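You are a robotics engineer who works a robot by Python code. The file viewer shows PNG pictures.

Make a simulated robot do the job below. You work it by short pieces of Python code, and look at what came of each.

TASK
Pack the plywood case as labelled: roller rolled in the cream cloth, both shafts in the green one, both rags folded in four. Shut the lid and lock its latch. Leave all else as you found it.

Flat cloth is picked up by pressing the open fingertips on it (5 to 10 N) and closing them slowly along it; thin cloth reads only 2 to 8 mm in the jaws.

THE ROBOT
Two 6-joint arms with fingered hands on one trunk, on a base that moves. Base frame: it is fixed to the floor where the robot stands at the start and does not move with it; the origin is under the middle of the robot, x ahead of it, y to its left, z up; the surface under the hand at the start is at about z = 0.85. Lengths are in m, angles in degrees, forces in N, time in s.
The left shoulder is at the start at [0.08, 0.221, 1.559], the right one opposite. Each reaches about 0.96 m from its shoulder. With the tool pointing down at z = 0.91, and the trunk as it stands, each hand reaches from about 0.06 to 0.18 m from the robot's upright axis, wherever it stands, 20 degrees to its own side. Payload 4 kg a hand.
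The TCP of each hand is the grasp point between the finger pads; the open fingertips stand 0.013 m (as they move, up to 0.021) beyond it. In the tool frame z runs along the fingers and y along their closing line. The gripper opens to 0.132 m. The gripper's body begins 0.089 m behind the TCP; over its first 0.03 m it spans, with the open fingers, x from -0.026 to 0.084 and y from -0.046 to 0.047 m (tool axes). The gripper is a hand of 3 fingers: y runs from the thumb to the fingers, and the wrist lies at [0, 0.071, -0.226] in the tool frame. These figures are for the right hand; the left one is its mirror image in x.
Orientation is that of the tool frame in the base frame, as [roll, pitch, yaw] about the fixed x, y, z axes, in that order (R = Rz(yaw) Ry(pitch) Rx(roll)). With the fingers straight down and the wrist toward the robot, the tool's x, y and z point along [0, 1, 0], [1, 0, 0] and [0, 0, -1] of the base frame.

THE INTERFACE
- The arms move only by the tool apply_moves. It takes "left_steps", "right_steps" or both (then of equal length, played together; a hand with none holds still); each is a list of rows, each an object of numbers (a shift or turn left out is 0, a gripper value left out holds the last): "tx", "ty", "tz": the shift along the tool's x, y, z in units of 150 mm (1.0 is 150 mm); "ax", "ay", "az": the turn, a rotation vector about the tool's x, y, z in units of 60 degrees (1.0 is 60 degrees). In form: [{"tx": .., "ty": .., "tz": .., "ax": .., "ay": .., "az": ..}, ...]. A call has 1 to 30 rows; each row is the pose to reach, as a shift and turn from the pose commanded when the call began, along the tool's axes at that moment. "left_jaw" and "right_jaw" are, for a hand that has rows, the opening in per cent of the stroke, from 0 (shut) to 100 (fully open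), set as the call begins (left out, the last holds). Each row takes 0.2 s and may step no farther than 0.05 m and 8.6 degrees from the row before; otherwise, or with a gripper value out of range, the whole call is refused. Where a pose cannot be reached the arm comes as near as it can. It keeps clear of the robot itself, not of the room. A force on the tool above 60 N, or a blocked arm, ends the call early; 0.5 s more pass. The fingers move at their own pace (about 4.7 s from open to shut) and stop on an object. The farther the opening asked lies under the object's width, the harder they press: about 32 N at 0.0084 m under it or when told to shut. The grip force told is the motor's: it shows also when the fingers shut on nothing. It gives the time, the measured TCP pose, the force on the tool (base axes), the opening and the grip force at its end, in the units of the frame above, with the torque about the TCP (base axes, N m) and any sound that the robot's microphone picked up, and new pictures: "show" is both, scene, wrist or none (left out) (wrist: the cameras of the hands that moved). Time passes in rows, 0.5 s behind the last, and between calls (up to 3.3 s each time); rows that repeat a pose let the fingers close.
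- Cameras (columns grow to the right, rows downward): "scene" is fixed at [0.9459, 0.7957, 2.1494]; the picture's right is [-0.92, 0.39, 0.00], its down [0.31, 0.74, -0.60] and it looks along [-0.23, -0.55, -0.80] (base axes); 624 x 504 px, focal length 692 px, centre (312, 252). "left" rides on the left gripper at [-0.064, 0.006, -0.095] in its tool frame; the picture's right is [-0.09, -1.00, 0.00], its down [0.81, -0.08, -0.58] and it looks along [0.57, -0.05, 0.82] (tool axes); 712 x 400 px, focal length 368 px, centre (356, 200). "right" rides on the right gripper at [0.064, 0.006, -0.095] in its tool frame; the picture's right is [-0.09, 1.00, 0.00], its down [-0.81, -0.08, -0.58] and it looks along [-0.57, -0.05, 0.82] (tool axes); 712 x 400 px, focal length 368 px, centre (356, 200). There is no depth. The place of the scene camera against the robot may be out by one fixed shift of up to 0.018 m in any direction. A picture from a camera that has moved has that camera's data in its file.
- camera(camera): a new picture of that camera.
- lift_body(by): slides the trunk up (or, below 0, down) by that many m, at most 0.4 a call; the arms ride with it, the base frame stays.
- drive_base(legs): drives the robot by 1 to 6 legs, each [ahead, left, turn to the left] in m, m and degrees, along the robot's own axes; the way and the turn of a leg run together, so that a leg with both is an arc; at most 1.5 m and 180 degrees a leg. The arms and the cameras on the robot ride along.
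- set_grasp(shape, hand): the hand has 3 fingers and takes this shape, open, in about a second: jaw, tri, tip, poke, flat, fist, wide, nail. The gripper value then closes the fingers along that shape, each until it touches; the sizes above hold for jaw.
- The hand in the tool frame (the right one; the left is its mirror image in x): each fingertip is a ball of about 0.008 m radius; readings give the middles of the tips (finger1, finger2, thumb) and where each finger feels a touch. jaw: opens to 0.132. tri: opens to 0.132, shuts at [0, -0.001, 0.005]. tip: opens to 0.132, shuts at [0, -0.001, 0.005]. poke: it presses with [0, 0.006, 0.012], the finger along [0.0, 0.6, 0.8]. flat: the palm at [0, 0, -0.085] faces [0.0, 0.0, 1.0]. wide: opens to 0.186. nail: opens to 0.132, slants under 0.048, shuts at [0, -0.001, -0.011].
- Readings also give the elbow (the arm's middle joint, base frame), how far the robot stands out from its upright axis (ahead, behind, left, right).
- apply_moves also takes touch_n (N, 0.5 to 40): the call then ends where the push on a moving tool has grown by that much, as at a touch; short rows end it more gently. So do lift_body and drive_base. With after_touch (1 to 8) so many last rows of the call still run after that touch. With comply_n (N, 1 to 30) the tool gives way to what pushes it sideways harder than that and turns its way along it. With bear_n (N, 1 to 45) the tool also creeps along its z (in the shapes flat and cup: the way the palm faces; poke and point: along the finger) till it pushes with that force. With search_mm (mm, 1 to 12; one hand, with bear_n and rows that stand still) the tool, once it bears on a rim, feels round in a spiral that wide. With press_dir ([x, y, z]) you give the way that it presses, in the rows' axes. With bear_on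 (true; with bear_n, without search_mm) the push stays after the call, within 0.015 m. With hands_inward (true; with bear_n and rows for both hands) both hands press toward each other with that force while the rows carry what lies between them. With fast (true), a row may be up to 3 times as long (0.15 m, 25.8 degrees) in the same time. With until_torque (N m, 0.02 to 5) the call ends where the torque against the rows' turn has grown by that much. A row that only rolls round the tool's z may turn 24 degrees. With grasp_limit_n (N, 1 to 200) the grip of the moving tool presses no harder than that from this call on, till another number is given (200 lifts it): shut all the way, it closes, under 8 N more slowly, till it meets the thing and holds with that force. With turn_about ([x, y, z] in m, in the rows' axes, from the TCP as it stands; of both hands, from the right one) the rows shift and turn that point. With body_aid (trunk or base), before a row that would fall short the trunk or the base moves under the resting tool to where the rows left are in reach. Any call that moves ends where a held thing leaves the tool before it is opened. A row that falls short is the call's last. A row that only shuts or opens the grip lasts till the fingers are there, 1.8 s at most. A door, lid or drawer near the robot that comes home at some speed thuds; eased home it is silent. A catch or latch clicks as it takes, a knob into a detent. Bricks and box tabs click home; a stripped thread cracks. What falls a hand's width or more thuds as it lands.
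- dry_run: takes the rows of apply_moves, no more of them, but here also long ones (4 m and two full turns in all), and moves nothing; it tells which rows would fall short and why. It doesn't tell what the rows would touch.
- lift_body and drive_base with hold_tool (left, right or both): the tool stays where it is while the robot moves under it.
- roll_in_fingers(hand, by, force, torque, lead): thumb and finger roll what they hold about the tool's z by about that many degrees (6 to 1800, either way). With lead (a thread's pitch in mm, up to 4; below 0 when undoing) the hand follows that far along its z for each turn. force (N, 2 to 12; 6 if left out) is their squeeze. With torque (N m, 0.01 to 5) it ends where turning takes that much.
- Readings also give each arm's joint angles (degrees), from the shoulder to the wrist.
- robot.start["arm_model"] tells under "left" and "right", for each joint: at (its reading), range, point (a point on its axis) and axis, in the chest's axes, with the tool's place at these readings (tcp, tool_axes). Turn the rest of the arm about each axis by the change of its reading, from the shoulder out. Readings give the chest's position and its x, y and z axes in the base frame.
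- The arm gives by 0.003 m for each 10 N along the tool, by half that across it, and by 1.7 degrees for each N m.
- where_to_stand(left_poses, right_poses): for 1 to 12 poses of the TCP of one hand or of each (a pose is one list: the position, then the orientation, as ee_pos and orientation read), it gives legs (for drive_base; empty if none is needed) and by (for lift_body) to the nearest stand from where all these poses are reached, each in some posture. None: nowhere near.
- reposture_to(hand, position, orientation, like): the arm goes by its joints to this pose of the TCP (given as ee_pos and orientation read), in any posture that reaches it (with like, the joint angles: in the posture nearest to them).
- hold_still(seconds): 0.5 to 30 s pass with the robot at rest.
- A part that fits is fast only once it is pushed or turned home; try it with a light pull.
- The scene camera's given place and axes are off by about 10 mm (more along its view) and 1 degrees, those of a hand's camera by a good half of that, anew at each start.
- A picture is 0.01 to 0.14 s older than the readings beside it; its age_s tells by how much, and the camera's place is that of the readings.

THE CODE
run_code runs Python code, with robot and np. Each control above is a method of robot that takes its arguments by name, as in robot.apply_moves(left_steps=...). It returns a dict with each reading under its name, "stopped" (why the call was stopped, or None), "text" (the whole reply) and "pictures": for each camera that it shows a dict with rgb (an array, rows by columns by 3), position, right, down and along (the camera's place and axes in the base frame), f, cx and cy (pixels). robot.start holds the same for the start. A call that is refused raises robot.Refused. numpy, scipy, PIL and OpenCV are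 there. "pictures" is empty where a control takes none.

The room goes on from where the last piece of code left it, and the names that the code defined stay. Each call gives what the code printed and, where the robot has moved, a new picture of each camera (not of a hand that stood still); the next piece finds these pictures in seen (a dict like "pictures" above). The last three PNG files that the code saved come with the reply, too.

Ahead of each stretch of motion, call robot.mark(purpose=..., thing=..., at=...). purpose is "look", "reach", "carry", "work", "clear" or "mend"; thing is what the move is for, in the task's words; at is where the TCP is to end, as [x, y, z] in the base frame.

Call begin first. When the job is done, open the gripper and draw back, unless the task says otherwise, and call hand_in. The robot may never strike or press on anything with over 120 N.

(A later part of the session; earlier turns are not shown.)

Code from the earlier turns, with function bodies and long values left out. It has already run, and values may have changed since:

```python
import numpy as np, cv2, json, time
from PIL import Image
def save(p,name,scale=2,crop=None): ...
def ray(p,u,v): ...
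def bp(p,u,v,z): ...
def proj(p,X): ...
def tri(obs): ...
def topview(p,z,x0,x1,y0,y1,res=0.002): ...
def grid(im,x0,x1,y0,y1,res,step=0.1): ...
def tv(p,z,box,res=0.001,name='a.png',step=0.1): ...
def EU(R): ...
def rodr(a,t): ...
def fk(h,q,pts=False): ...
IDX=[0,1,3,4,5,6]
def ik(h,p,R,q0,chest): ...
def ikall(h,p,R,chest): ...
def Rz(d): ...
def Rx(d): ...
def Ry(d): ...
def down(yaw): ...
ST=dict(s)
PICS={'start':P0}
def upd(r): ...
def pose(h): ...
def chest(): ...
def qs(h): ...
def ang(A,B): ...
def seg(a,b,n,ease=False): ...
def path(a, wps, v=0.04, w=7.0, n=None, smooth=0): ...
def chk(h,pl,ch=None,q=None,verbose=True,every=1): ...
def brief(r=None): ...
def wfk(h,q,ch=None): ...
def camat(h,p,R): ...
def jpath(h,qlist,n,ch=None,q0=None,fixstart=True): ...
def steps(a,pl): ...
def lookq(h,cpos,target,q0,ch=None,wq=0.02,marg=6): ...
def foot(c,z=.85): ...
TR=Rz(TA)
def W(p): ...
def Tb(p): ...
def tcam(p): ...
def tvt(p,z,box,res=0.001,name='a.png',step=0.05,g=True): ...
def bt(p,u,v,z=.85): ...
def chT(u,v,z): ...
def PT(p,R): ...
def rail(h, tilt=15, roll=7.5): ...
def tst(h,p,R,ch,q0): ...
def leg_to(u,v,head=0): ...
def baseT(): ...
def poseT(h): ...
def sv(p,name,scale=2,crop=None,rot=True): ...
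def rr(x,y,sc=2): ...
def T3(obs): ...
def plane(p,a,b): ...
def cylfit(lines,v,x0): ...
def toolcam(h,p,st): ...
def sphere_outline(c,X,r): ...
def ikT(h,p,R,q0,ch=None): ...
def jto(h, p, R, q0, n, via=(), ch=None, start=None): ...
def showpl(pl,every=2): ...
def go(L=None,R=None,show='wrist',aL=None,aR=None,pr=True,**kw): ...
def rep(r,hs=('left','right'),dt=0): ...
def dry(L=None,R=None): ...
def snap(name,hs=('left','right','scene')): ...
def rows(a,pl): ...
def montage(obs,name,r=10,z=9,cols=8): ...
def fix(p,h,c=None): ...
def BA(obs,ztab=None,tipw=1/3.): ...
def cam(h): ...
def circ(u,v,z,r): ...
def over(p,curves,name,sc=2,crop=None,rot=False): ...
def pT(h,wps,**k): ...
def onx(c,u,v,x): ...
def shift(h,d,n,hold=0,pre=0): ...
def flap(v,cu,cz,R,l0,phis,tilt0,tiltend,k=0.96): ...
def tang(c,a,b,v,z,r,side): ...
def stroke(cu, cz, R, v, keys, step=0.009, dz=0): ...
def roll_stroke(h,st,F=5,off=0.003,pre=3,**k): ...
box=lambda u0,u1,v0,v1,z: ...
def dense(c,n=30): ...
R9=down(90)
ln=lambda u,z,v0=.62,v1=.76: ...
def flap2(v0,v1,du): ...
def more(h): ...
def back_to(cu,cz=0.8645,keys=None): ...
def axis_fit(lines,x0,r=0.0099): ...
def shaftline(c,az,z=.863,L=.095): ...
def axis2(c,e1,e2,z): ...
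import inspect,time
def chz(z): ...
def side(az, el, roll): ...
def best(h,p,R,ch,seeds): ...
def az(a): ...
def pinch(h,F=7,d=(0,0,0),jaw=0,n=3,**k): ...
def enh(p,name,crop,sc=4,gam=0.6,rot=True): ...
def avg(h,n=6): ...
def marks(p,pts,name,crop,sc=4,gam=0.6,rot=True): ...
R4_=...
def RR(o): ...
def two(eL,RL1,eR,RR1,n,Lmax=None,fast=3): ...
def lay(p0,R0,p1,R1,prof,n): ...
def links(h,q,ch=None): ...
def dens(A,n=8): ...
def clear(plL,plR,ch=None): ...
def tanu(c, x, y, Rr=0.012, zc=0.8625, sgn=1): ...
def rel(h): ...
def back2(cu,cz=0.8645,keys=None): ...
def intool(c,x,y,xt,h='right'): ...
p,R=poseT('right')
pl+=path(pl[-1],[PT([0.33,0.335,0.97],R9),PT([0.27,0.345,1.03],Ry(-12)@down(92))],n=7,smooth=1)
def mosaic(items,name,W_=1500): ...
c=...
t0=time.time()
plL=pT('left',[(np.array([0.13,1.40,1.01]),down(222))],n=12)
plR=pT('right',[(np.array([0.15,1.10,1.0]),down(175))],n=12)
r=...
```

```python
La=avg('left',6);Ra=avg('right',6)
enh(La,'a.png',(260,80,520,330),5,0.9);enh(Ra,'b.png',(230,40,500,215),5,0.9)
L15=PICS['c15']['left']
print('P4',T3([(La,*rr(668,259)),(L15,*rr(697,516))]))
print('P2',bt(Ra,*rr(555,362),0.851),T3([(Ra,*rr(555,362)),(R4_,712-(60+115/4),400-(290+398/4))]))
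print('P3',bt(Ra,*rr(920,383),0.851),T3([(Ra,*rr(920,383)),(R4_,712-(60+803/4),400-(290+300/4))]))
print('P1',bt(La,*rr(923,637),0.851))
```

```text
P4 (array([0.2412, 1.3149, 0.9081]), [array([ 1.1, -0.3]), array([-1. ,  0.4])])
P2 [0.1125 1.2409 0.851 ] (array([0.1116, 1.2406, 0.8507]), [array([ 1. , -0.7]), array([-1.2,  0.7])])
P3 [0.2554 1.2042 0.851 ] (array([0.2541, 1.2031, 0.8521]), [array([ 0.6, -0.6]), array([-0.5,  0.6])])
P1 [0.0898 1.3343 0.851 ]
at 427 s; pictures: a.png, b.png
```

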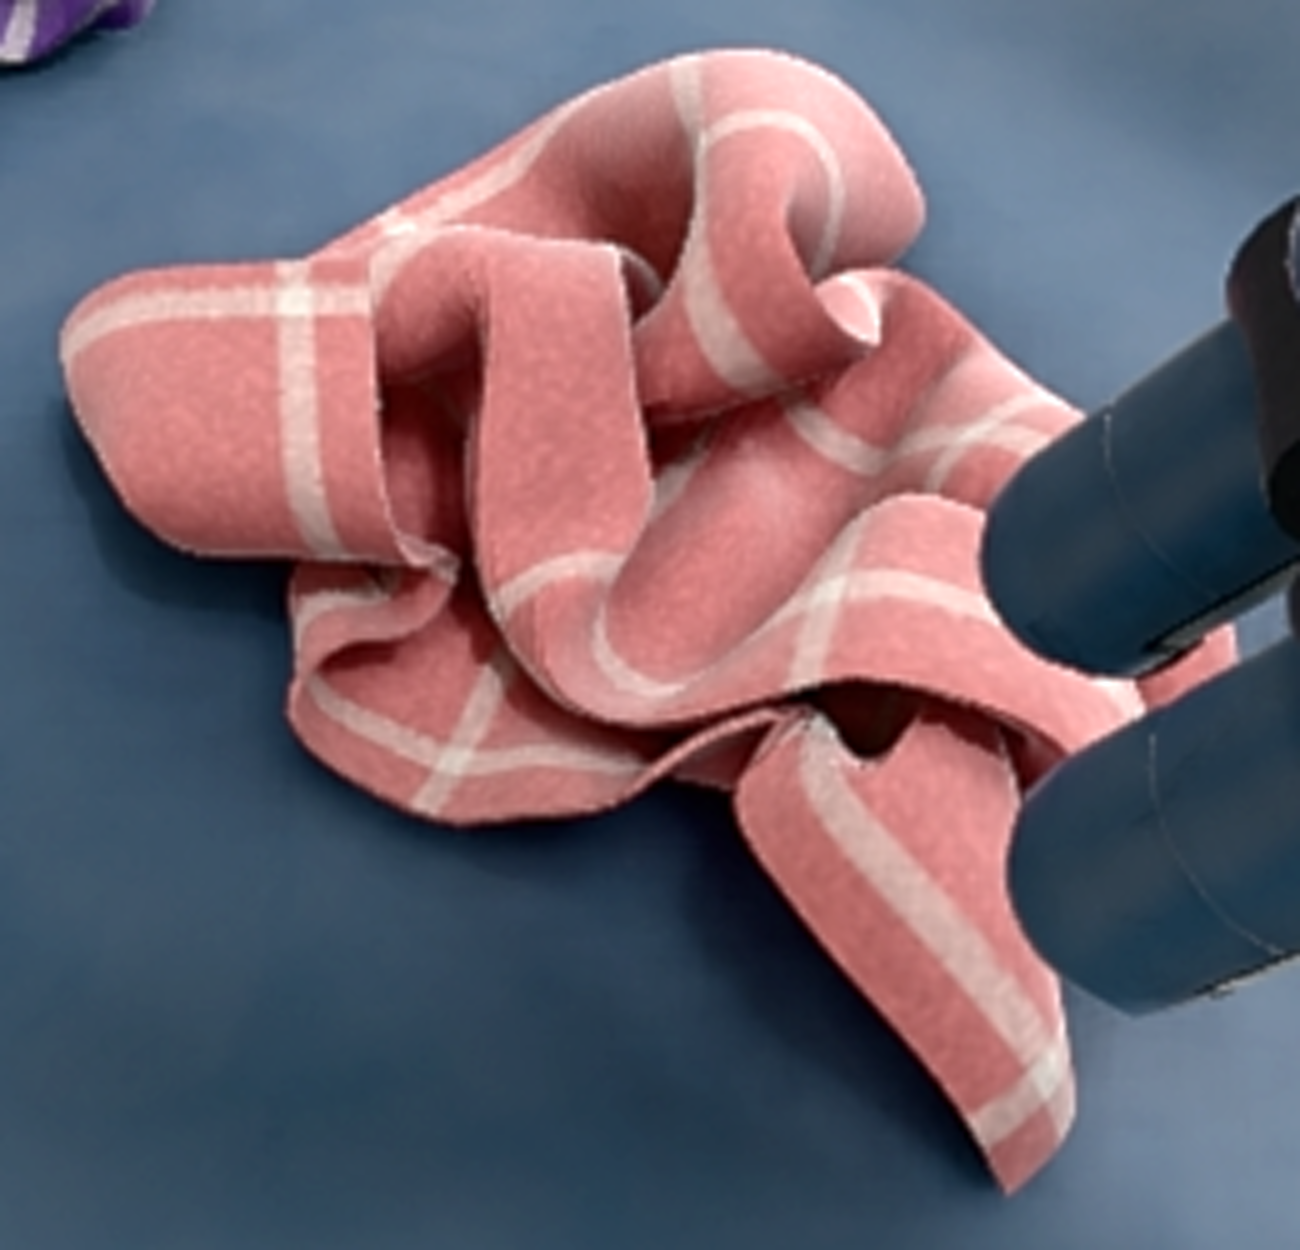

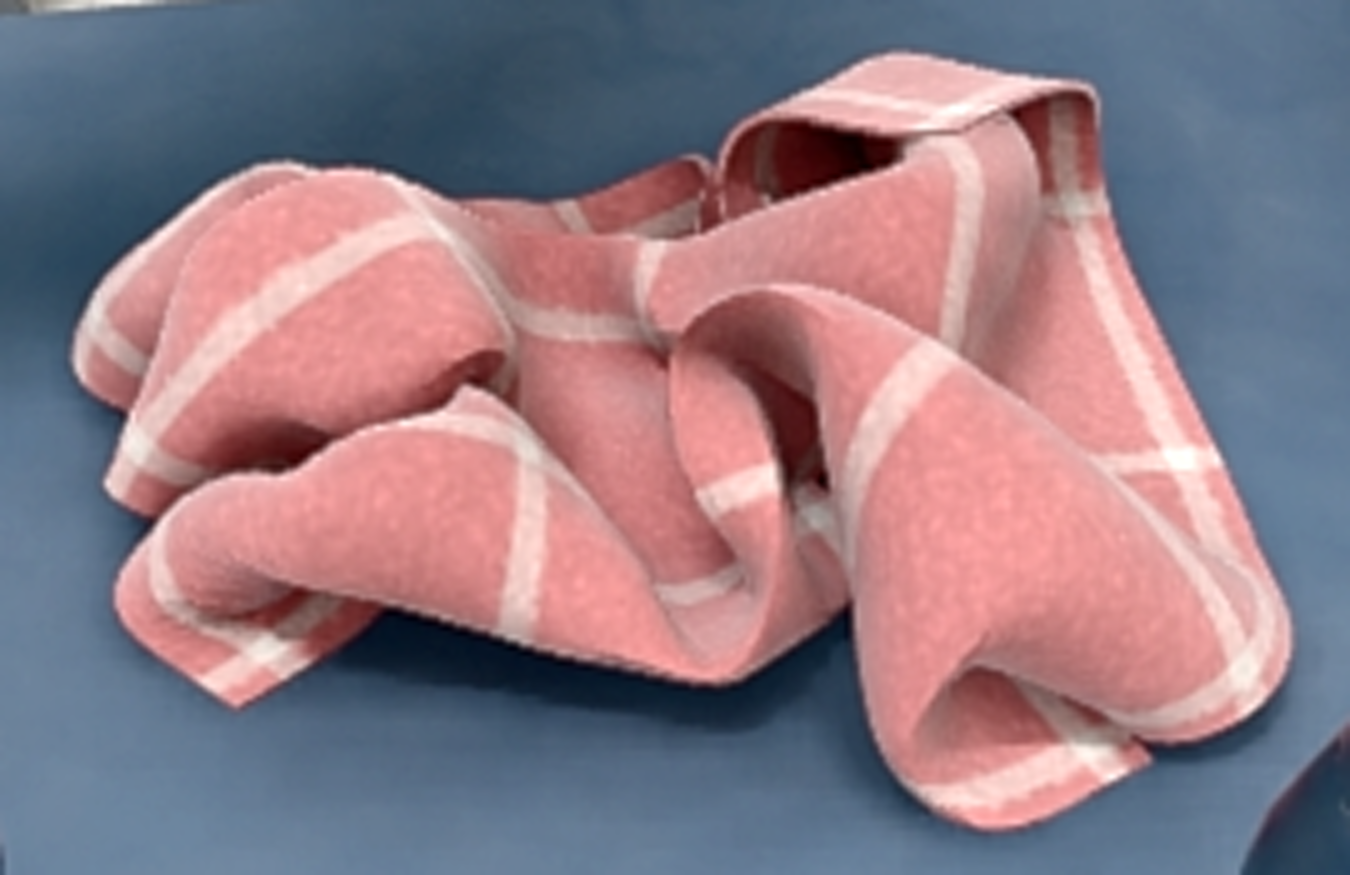

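```python
def ez(x,y,crop,sc): return (712-(crop[0]+x/sc),400-(crop[1]+y/sc))
cL,cR=(260,80),(230,40)
print('P1 crossing',T3([(La,*ez(1045,1080,cL,5)),(Ra,*ez(92,322,cR,5))]))
print('arch top',T3([(La,*ez(815,720,cL,5)),(Ra,*ez(285,163,cR,5))]))
print('X big',T3([(La,*ez(830,588,cL,5)),(Ra,*ez(425,222,cR,5))]))
print('tip second',T3([(La,*ez(1135,695,cL,5)),(Ra,*ez(135,445,cR,5))]))
print('L15 edge',T3([(La,*ez(737,800,cL,5)),(L15,*rr(872,738))]))
print('P2 cross',bt(Ra,*ez(268,655,cR,5),0.852),'edges',bt(Ra,*ez(378,608,cR,5),0.852),bt(Ra,*ez(130,622,cR,5),0.855))
print('roll',T3([(Ra,*ez(517,637,cR,5)),(R4_,712-(60+335/4),400-(290+295/4))]),T3([(Ra,*ez(155,575,cR,5)),(R4_,712-(60+82/4),400-(290+318/4))]))
print('P3 cross',bt(Ra,*ez(1090,750,cR,5),0.852),bt(Ra,*ez(990,828,cR,5),0.853))
print('spacing',T3([(Ra,*ez(1180,460,cR,5)),(La,*ez(395,228,cL,5))]),T3([(Ra,*ez(1240,690,cR,5)),(R4_,712-(60+845/4),400-(290+215/4))]))
```

```text
P1 crossing (array([0.0943, 1.3239, 0.8642]), [array([-1. , -0.7]), array([-0.8,  0.2])])
arch top (array([0.1379, 1.3216, 0.8962]), [array([-6.9, -5.2]), array([-6.1,  2.5])])
X big (array([0.1555, 1.3028, 0.8941]), [array([-1.7, -1.4]), array([-1.7,  0.7])])
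tip second (array([0.1115, 1.2747, 0.8801]), [array([-11.3,  -6.4]), array([-10.6,   3. ])])
L15 edge (array([0.1464, 1.3325, 0.884 ]), [array([ 0.4, -0.1]), array([-0.3,  0.1])])
P2 cross [0.1182 1.2498 0.852 ] edges [0.1372 1.2569 0.852 ] [0.0965 1.2583 0.855 ]
roll (array([0.1569, 1.234 , 0.8655]), [array([ 1.3, -1. ]), array([-1.4,  1. ])]) (array([0.1012, 1.262 , 0.8608]), [array([ 0.9, -0.6]), array([-1.1,  0.6])])
P3 cross [0.2459 1.2067 0.852 ] [0.2253 1.1943 0.853 ]
spacing (array([0.2872, 1.27  , 0.85  ]), [array([-1.9,  1.3]), array([-1.2, -1.6])]) (array([0.2644, 1.2016, 0.8699]), [array([-0.5,  0.3]), array([ 0.3, -0.4])])
at 427 s; pictures: none, as the robot has not moved
```

```python
def chb(du=0,dv=0,dz=0):
    c=chest();return (c[0]+TR@np.array([du,dv,dz]),c[1])
def pair(pl_,Rl_,pr_,Rr_,ch):
    qL,eL=ikT('left',pl_,Rl_,qs('left'),ch);qR,eR=ikT('right',pr_,Rr_,qs('right'),ch)
    a,b=dens(links('left',qL,ch)),dens(links('right',qR,ch))
    return np.round(qL[IDX]).tolist(),round(eL,1),np.round(qR[IDX]).tolist(),round(eR,1),round(np.linalg.norm(a[:,None]-b[None],axis=2).min(),3)
Rp2=Rx(-8)@down(178)
for dv in (0,0.08,0.15):
    ch=chb(dv=dv)
    print(dv,pair([0.13,1.40,1.01],down(222),[0.125,1.237,0.866],Rp2,ch))
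    print(dv,pair([0.13,1.47,1.01],down(230),[0.125,1.237,0.866],Rp2,ch))
    print(dv,pair([0.106,1.319,0.873],down(255),[0.11,1.10,0.90],down(180),ch))
    print(dv,pair([0.106,1.319,0.873],down(265),[0.11,1.05,0.90],down(180),ch))
```

```text
0 ([11.0, 11.0, 132.0, -20.0, -106.0, -161.0], np.float64(0.0), [-53.0, 25.0, 82.0, -36.0, -87.0, -132.0], np.float64(0.0), np.float64(0.107))
0 ([20.0, 14.0, 127.0, -19.0, -104.0, -161.0], np.float64(0.0), [-53.0, 25.0, 82.0, -36.0, -87.0, -132.0], np.float64(0.0), np.float64(0.135))
0 ([-6.0, -1.0, 119.0, -41.0, -106.0, -115.0], np.float64(0.0), [-40.0, 7.0, 114.0, -24.0, -89.0, -147.0], np.float64(0.0), np.float64(0.153))
0 ([-6.0, 1.0, 117.0, -44.0, -111.0, -108.0], np.float64(0.0), [-34.0, 3.0, 119.0, -21.0, -87.0, -152.0], np.float64(0.0), np.float64(0.202))
0.08 ([-2.0, 10.0, 133.0, -29.0, -109.0, -153.0], np.float64(0.0), [-47.0, 16.0, 96.0, -34.0, -88.0, -140.0], np.float64(0.0), np.float64(0.122))
0.08 ([8.0, 11.0, 131.0, -27.0, -108.0, -154.0], np.float64(0.0), [-47.0, 16.0, 96.0, -34.0, -88.0, -140.0], np.float64(0.0), np.float64(0.154))
0.08 ([-18.0, 2.0, 116.0, -44.0, -113.0, -106.0], np.float64(0.0), [-30.0, 0.0, 122.0, -19.0, -87.0, -155.0], np.float64(0.0), np.float64(0.153))
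0.08 ([-18.0, 2.0, 115.0, -45.0, -116.0, -99.0], np.float64(6.8), [-22.0, -3.0, 126.0, -14.0, -85.0, -161.0], np.float64(0.0), np.float64(0.203))
0.15 ([-14.0, 11.0, 131.0, -35.0, -113.0, -147.0], np.float64(0.0), [-41.0, 8.0, 106.0, -31.0, -87.0, -146.0], np.float64(0.0), np.float64(0.132))
0.15 ([-4.0, 11.0, 131.0, -34.0, -112.0, -148.0], np.float64(0.0), [-41.0, 8.0, 106.0, -31.0, -87.0, -146.0], np.float64(0.0), np.float64(0.172))
0.15 ([-28.0, 5.0, 112.0, -45.0, -116.0, -99.0], np.float64(5.7), [-19.0, -4.0, 127.0, -12.0, -85.0, -164.0], np.float64(0.0), np.float64(0.155))
0.15 ([-27.0, 3.0, 112.0, -44.0, -116.0, -91.0], np.float64(23.9), [-10.0, -6.0, 129.0, -6.0, -83.0, -171.0], np.float64(0.0), np.float64(0.213))
at 427 s; pictures: none, as the robot has not moved
```

```python
f2=np.array([0.1135,1.2485,0.8615])
g=f2-Rp2@np.array([-0.012,0.0115,0.005]);print(g)
plR=pT('right',[(g+[0,-0.05,0.05],Rp2),(g+[0,-0.012,0.010],Rp2),(g+[0,0,0.002],Rp2)],n=14,smooth=1)
plL=pT('left',[(np.array([0.16,1.53,1.0]),down(238))],n=7);plL+=[plL[-1]]*7
chk('left',plL);chk('right',plR);print(clear(plL,plR),steps(pose('right'),plR))
robot.mark(purpose='reach',thing='pink rag',at=W(g).tolist())
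if dry(L=plL,R=plR):
    r=go(L=plL,R=plR,left_jaw=20,right_jaw=5,show=None)
    P=snap('d1',('left','right'))
    sv(P['left'],'a.png',2);sv(P['right'],'b.png',2);print(ST['right_fingertips'])
```

```text
[0.1246 1.2369 0.8682]
left n 14 bad [] qend [  25.   19.  116.  -21. -100. -158.] min [  13.   12.  116.  -21. -105. -160.] max [  25.   19.  130.  -20. -100. -158.]
right n 14 bad [] qend [ -53.   25.   83.  -36.  -88. -133.] min [ -53.   19.   83.  -36. -101. -150.] max [ -39.   25.  114.  -27.  -88. -133.]
[0.24 0.24 0.24 0.24 0.24 0.23 0.23 0.21 0.2  0.19 0.18 0.17 0.16 0.15] (np.float64(0.0138), np.float64(0.96))
t 430.0 stopped None wall 11
  > left joints allow a turn about the tool's z of: [10.0, -40.0]
  > right joints allow a turn about the tool's z of: [50.0, -40.0]
  left [0.1595 1.53   1.0009] z [-0.003  0.004 -1.   ] y [-0.534 -0.845 -0.002] F [-0.1 -0.1  0.5] w 0.0264 g 0.1 q [  26.   19.  118.  -21. -100. -158.]
  right [0.1242 1.237  0.8702] z [-0.001 -0.137 -0.991] y [-0.999  0.033 -0.003] F [-0.1 -0.2  0.1] w 0.0059 g 0.1 q [ -54.   24.   84.  -36.  -88. -133.]
[[0.0117, 0.0111, 0.005], [-0.0114, 0.0106, 0.0045], [0.0002, -0.0117, 0.0041]]
at 430 s; pictures: scene, right, left, a.png, b.png
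```

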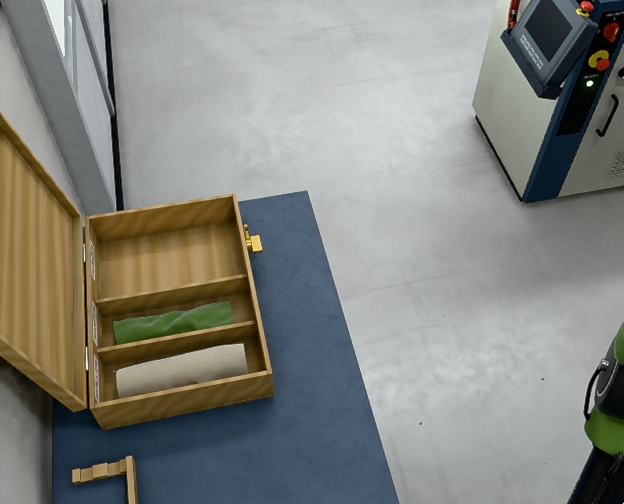

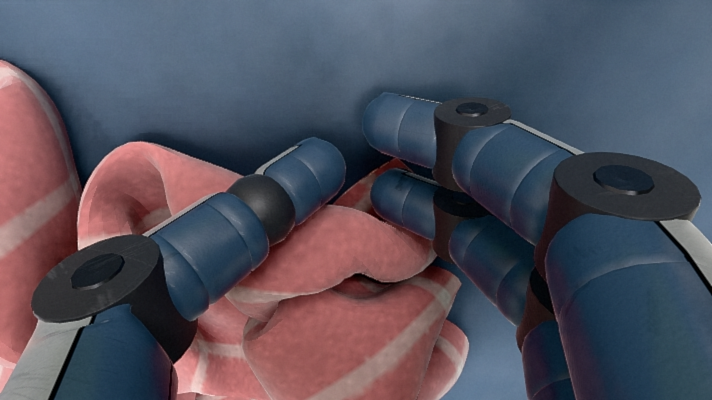

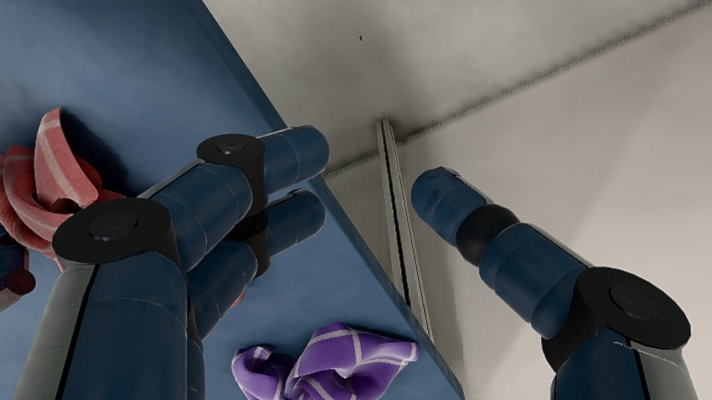

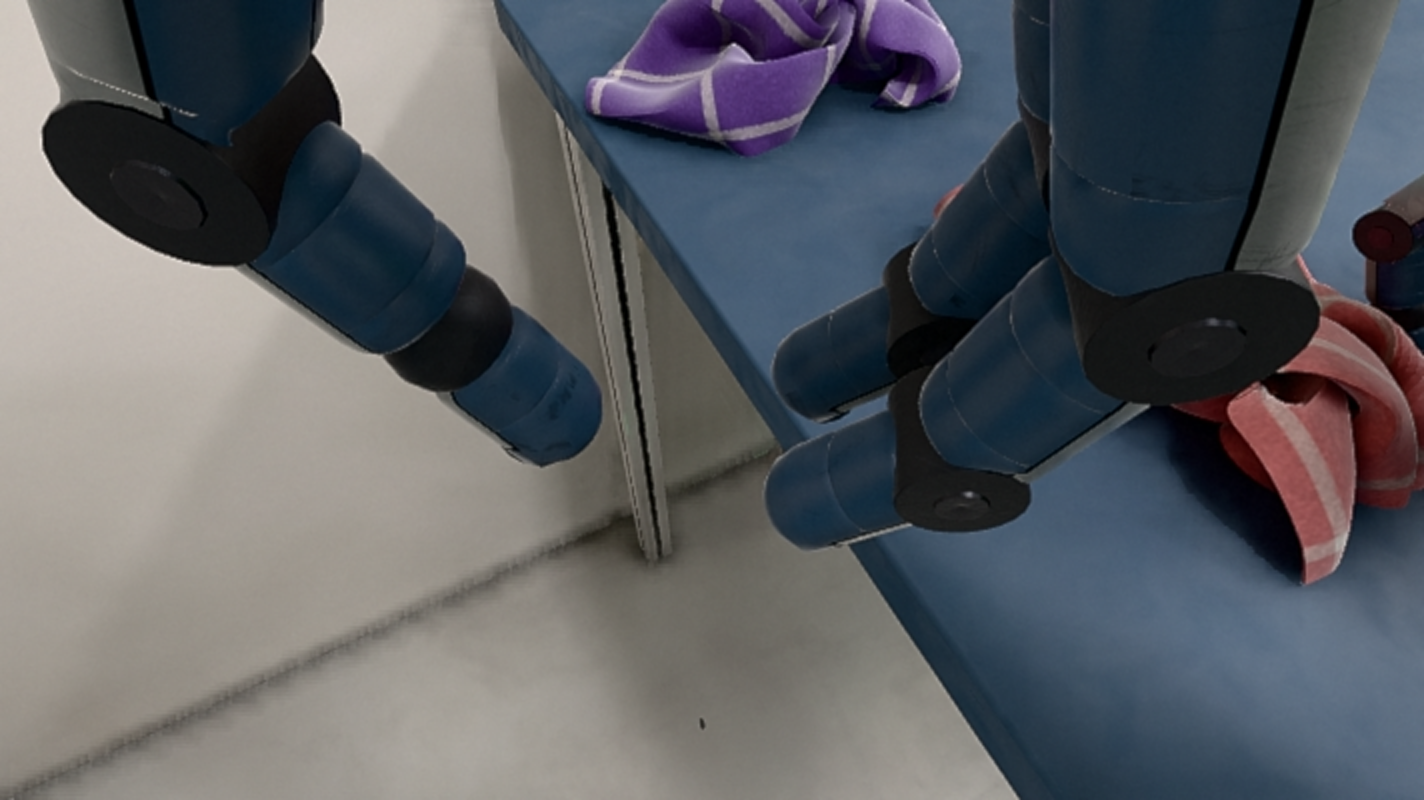

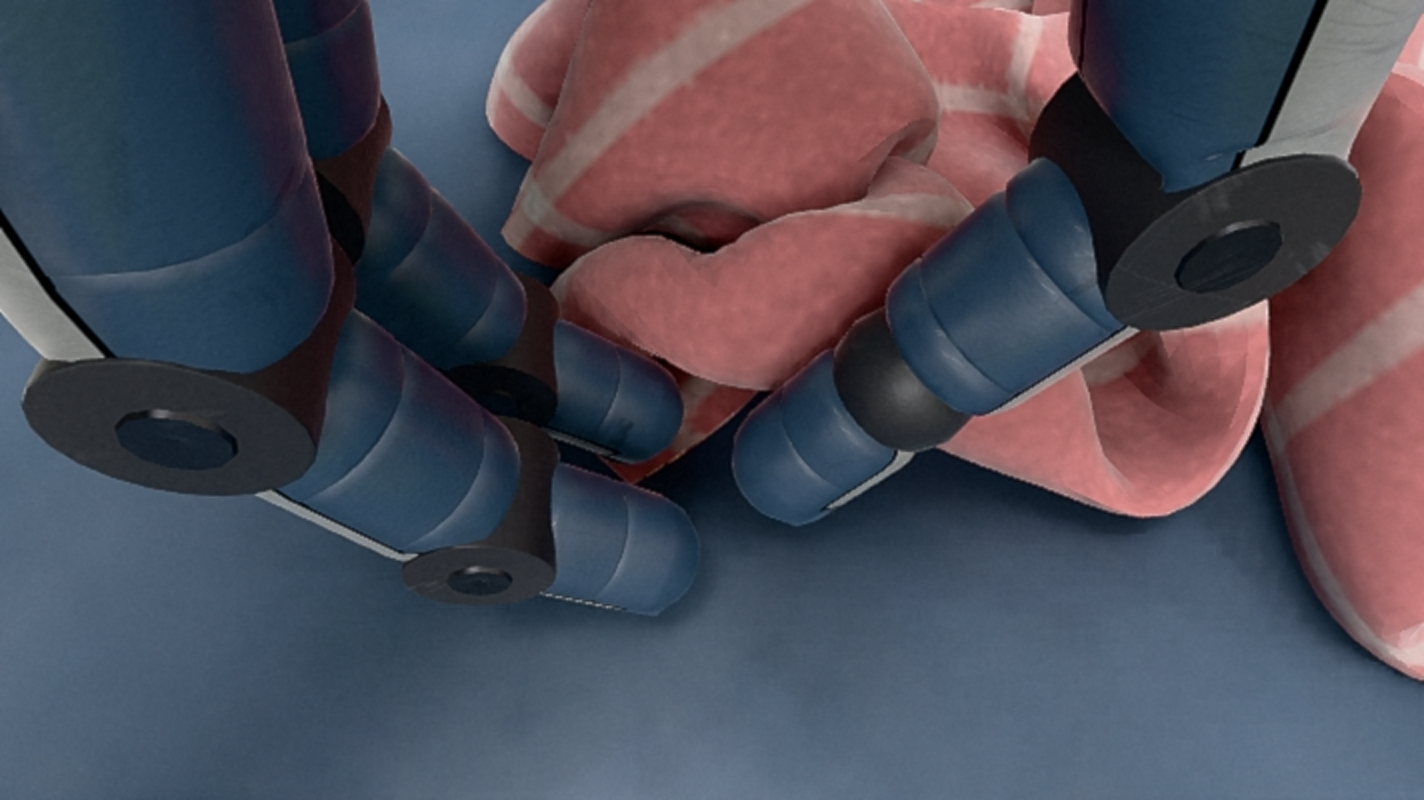

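```python
p,R=poseT('right');p1=p+[0.003,0.003,-0.003]
pl=[PT(p1,R)]*4+path(PT(p1,R),[PT(p1+0.06*az(-98),R)],n=7)
robot.mark(purpose='work',thing='pink rag',at=pl[-1][0].tolist())
r=go(R=pl,bear_n=4,show=None)
P=snap('d2',('left','right'))
sv(P['left'],'a.png',2);sv(P['right'],'b.png',2)
```

```text
t 432.7 stopped None wall 15
  > right joints allow a turn about the tool's z of: [50.0, -30.0]
  right [0.1188 1.1805 0.8669] z [-0.003 -0.136 -0.991] y [-0.999  0.033 -0.002] F [-0.2  0.5  1.2] w 0.0062 g 0.0 q [ -50.   17.   94.  -35.  -89. -137.]
at 433 s; pictures: scene, right, a.png, b.png
```

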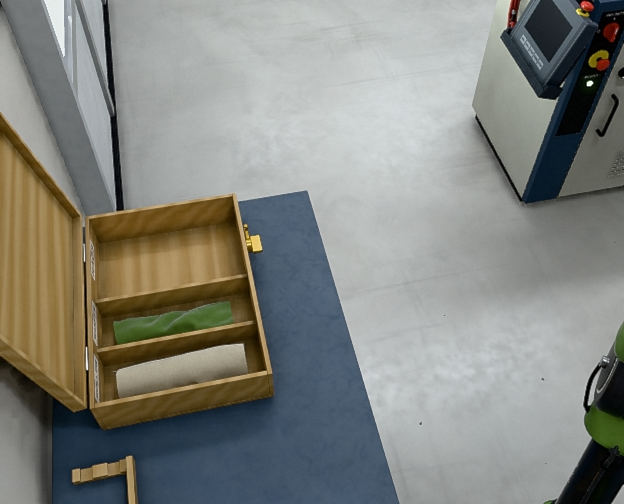

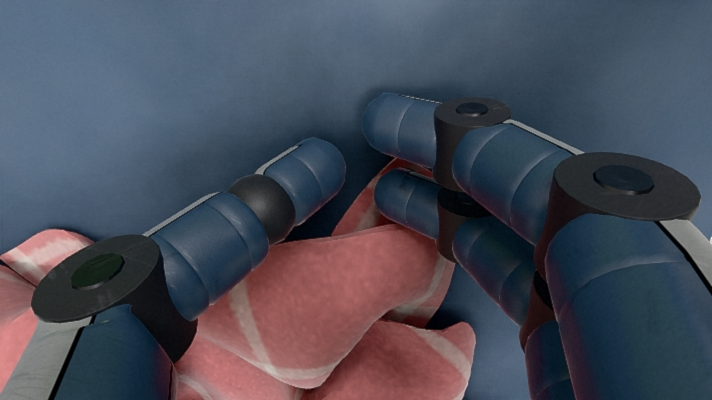

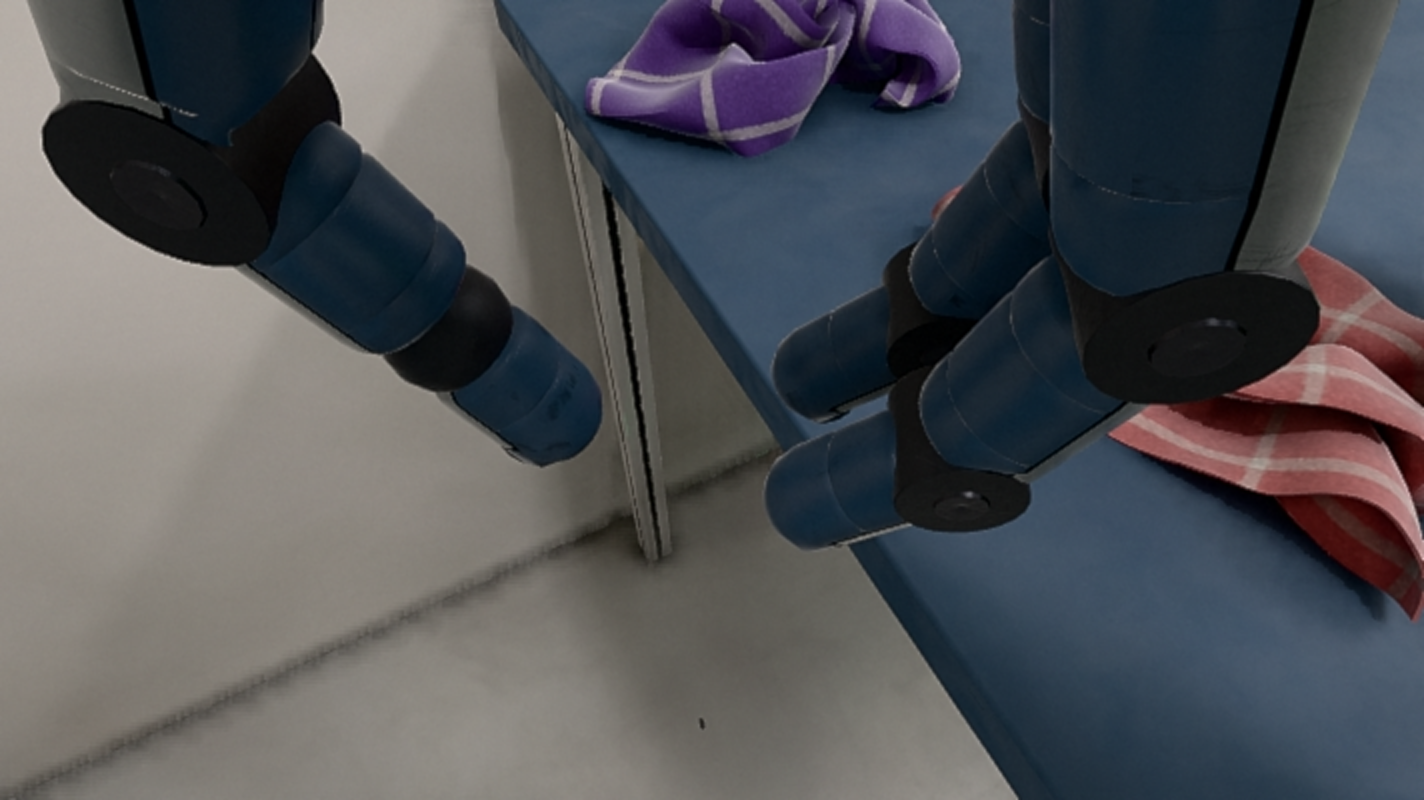

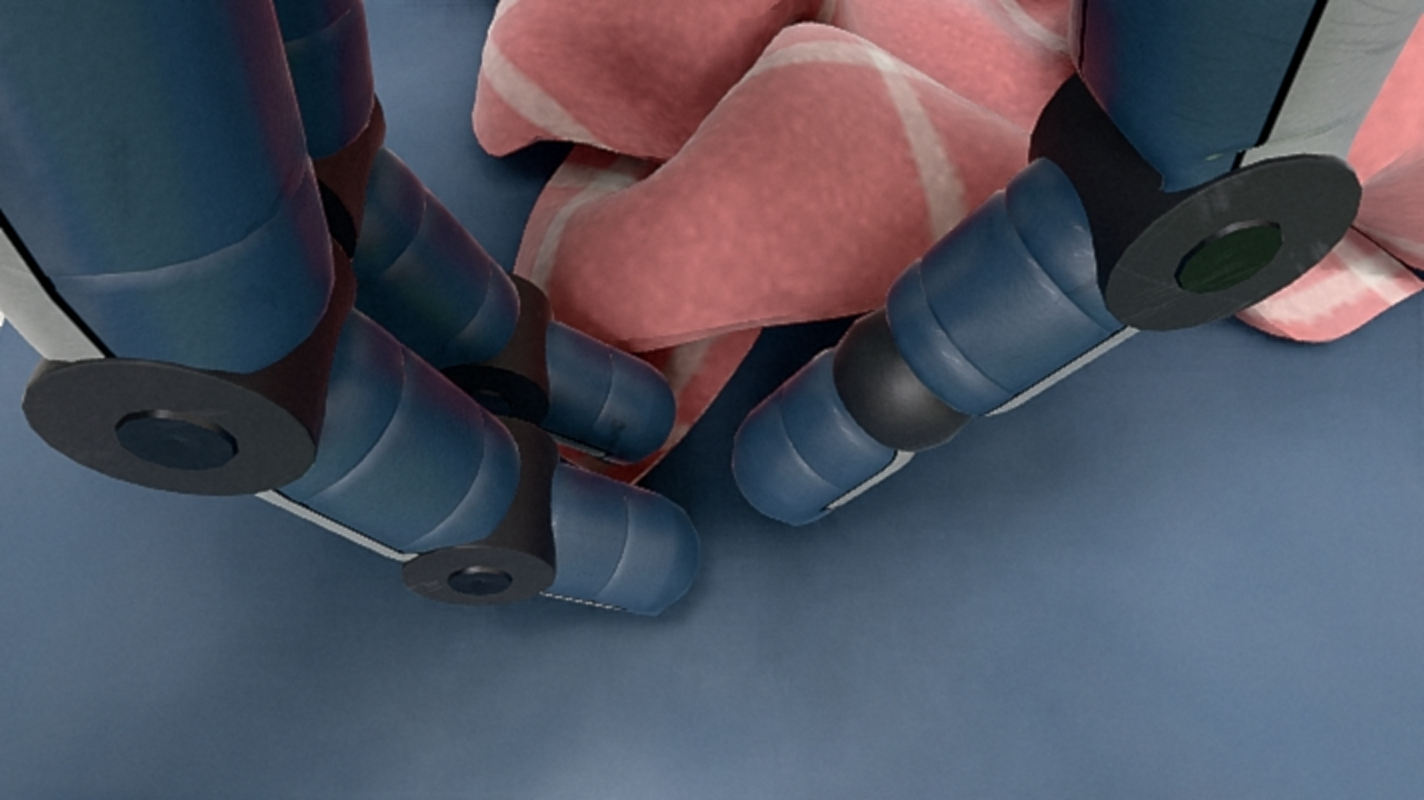

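```python
c=avg('right',4)
print([bt(c,*rr(*a),0.852) for a in[(630,488),(690,425),(720,392),(760,328),(560,455)]])
for z in (0.865,0.875): print(z,[bt(c,*rr(*a),z) for a in[(635,350),(700,335),(760,325),(880,308),(560,330),(520,255)]])
c2_=avg('left',4);print('P1',bt(c2_,*rr(1417,620),0.851),bt(c2_,*rr(1417,620),0.865))
enh(c,'a.png',(220,60,460,280),5,0.7)
```

```text
[array([0.1066, 1.1816, 0.852 ]), array([0.117 , 1.1912, 0.852 ]), array([0.1227, 1.1967, 0.852 ]), array([0.1313, 1.2084, 0.852 ]), array([0.0961, 1.1885, 0.852 ])]
0.865 [array([0.1096, 1.1984, 0.865 ]), array([0.1196, 1.1999, 0.865 ]), array([0.129 , 1.2006, 0.865 ]), array([0.1481, 1.2015, 0.865 ]), array([0.0987, 1.2032, 0.865 ]), array([0.0929, 1.2183, 0.865 ])]
0.875 [array([0.1098, 1.1922, 0.875 ]), array([0.1187, 1.1935, 0.875 ]), array([0.1271, 1.1941, 0.875 ]), array([0.1442, 1.195 , 0.875 ]), array([0.1   , 1.1965, 0.875 ]), array([0.0948, 1.21  , 0.875 ])]
P1 [0.0651 1.3125 0.851 ] [0.0671 1.3265 0.865 ]
at 433 s; pictures: a.png
```

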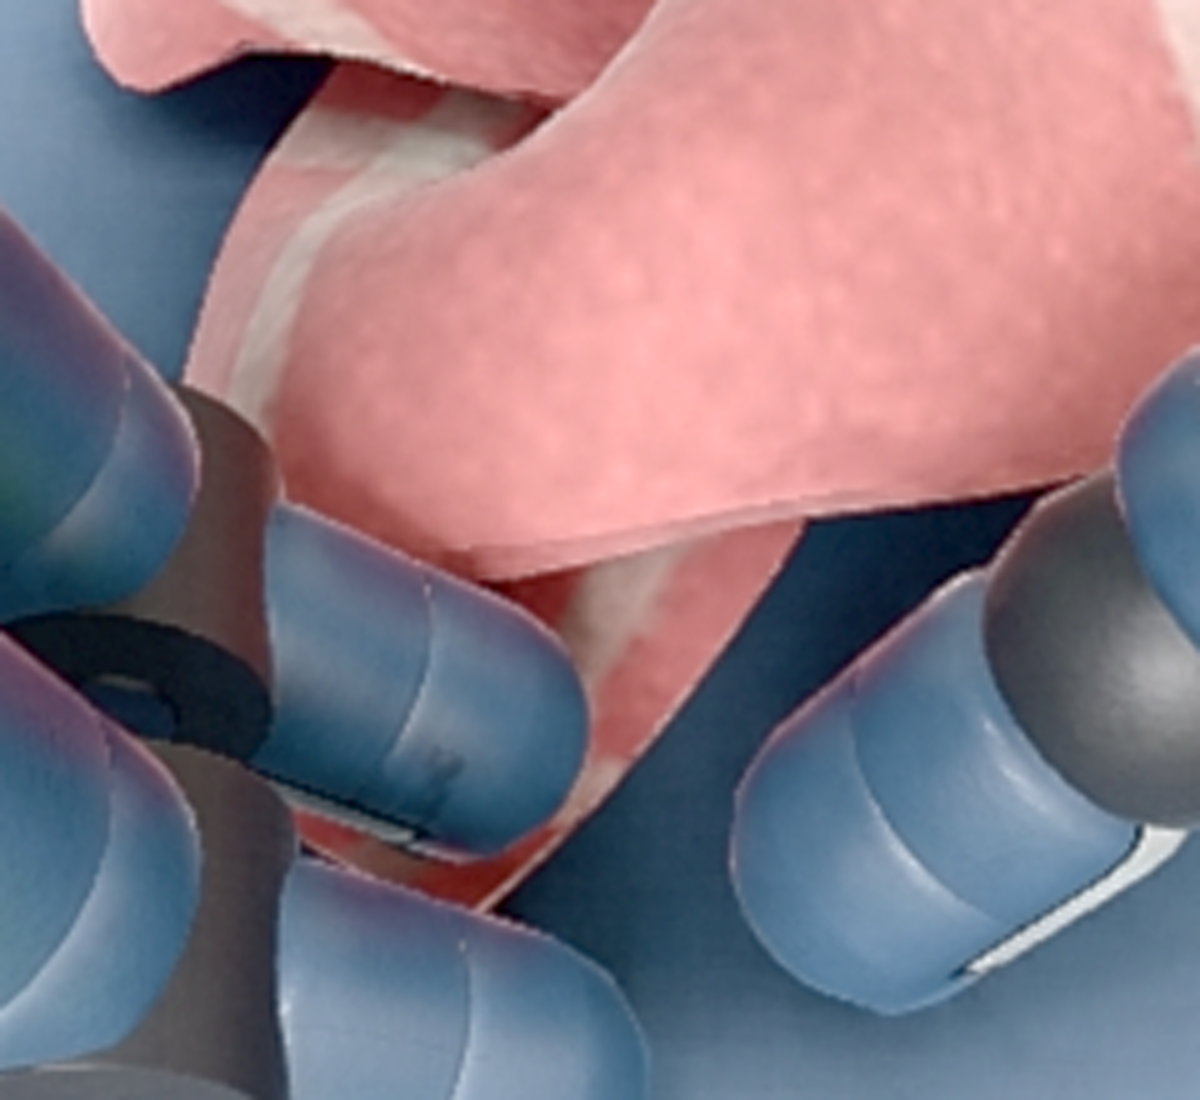

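```python
p,R=poseT('right');g=np.array([0.0965,1.195,0.8675]);Rg=down(182)
pl=pT('right',[(p+[-0.002,-0.001,0.007],R),(g+[0,-0.009,0.006],Rg),(g,Rg)],n=6)
robot.mark(purpose='reach',thing='pink rag',at=W(g).tolist())
if dry(R=pl):
    r=go(R=pl,right_jaw=21,show=None)
    c=avg('right',2);sv(c,'a.png',2)
```

```text
t 434.5 stopped None wall 6
  > right joints allow a turn about the tool's z of: [50.0, -30.0]
  right [0.0962 1.1949 0.8671] z [-0.002 -0.002 -1.   ] y [-0.999 -0.033  0.002] F [ 0.2 -0.3  0.2] w 0.0276 g 0.0 q [ -51.   13.  101.  -29.  -85. -136.]
at 434 s; pictures: scene, right, a.png
```

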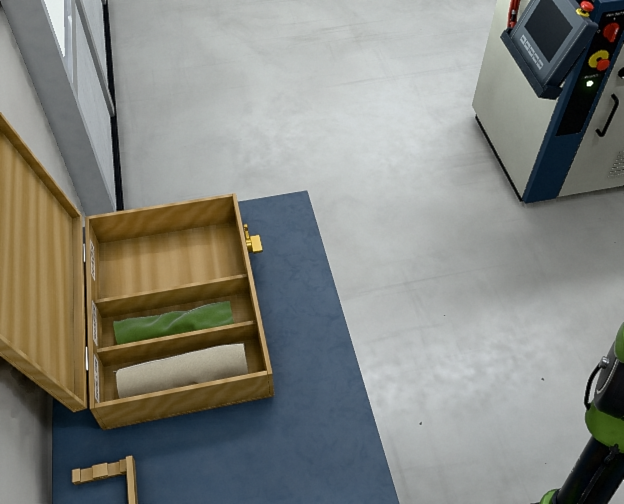

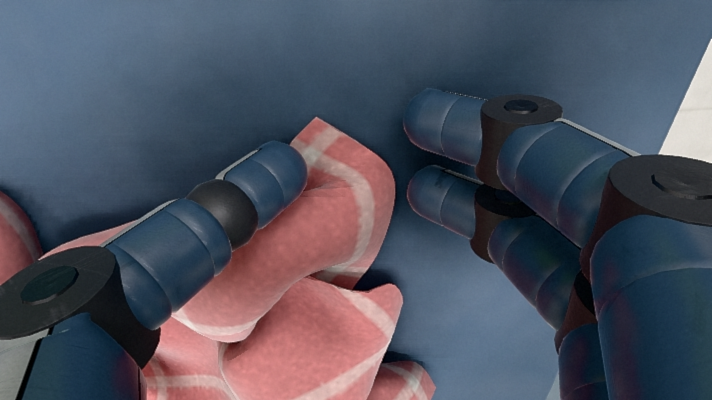

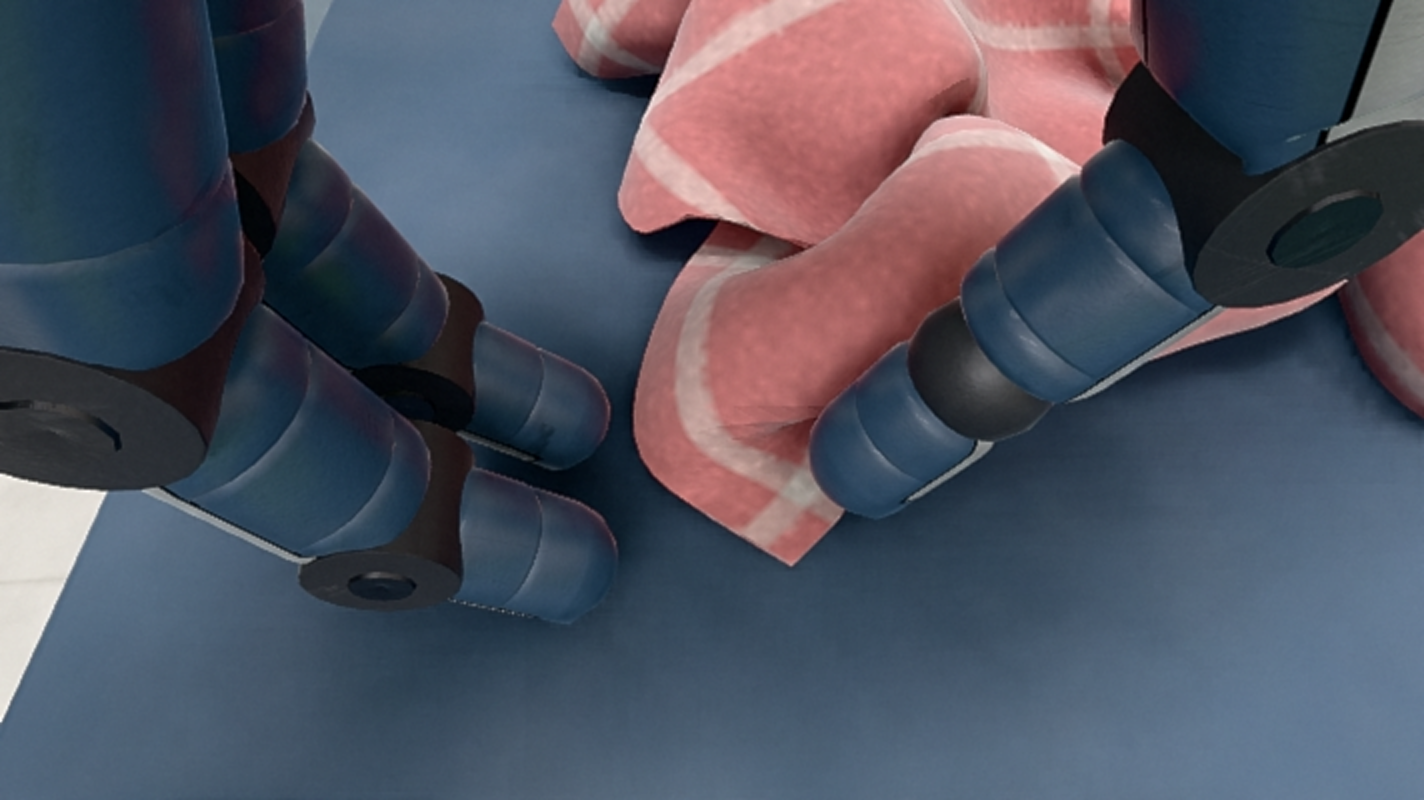

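```python
r=pinch('right',F=6,d=(0.013,0,0))
c=avg('right',1);sv(c,'a.png',2)
p,R=poseT('right');e=np.array([0.115,1.10,0.905])
plR=pT('right',[(p+[0,-0.008,0.015],R),(e,down(192))],n=8,smooth=1)
plL=pT('left',[(np.array([0.085,1.385,0.95]),down(240))],n=8)
chk('left',plL);chk('right',plR);print(clear(plL,plR))
robot.mark(purpose='carry',thing='pink rag',at=W(e).tolist())
if dry(L=plL,R=plR):
    r=go(L=plL,R=plR,left_jaw=30,show=None)
    P=snap('d3',('left','right'))
    sv(P['left'],'b.png',2);sv(P['right'],'c.png',2)
```

```text
t 437.4 stopped None wall 10
  > left_mean force: [-0.12, 0.03, 0.12]
  > right_mean force: [0.35, -0.33, 6.88]
  > right_touch: [-, [-0.0112, 0.0027, 0.0141], -]
  > right joints allow a turn about the tool's z of: [60.0, -30.0]
  right [0.1092 1.1945 0.8643] z [-0. -0. -1.] y [-0.999 -0.035  0.   ] F [-0.7 -0.9  5.5] w 0.0 g 31.8 q [ -49.   14.   99.  -28.  -84. -137.]
left n 8 bad [] qend [   7.   -0.  133.  -32. -103. -142.] min [   7.   -0.  119.  -32. -103. -157.] max [  23.   17.  133.  -22. -100. -142.]
right n 8 bad [] qend [ -38.    7.  115.  -16.  -85. -158.] min [ -48.    7.  101.  -28.  -85. -158.] max [ -38.   14.  115.  -16.  -85. -139.]
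[0.22 0.22 0.22 0.23 0.23 0.23 0.24 0.24]
t 439.7 stopped None wall 10
  > left joints allow a turn about the tool's z of: [30.0, -20.0]
  > right joints allow a turn about the tool's z of: [60.0, -10.0]
  left [0.0855 1.384  0.9504] z [ 0.005  0.001 -1.   ] y [-0.497 -0.868 -0.003] F [0.1 0.1 0.6] w 0.0397 g 0.0 q [   6.   -1.  133.  -32. -104. -142.]
  right [0.1145 1.1    0.9032] z [-0.002 -0.    -1.   ] y [-0.979 -0.206  0.002] F [ 0.3 -0.5  0.3] w 0.0 g 3.1 q [ -38.    6.  116.  -16.  -85. -158.]
at 440 s; pictures: scene, right, left, a.png, b.png, c.png
```

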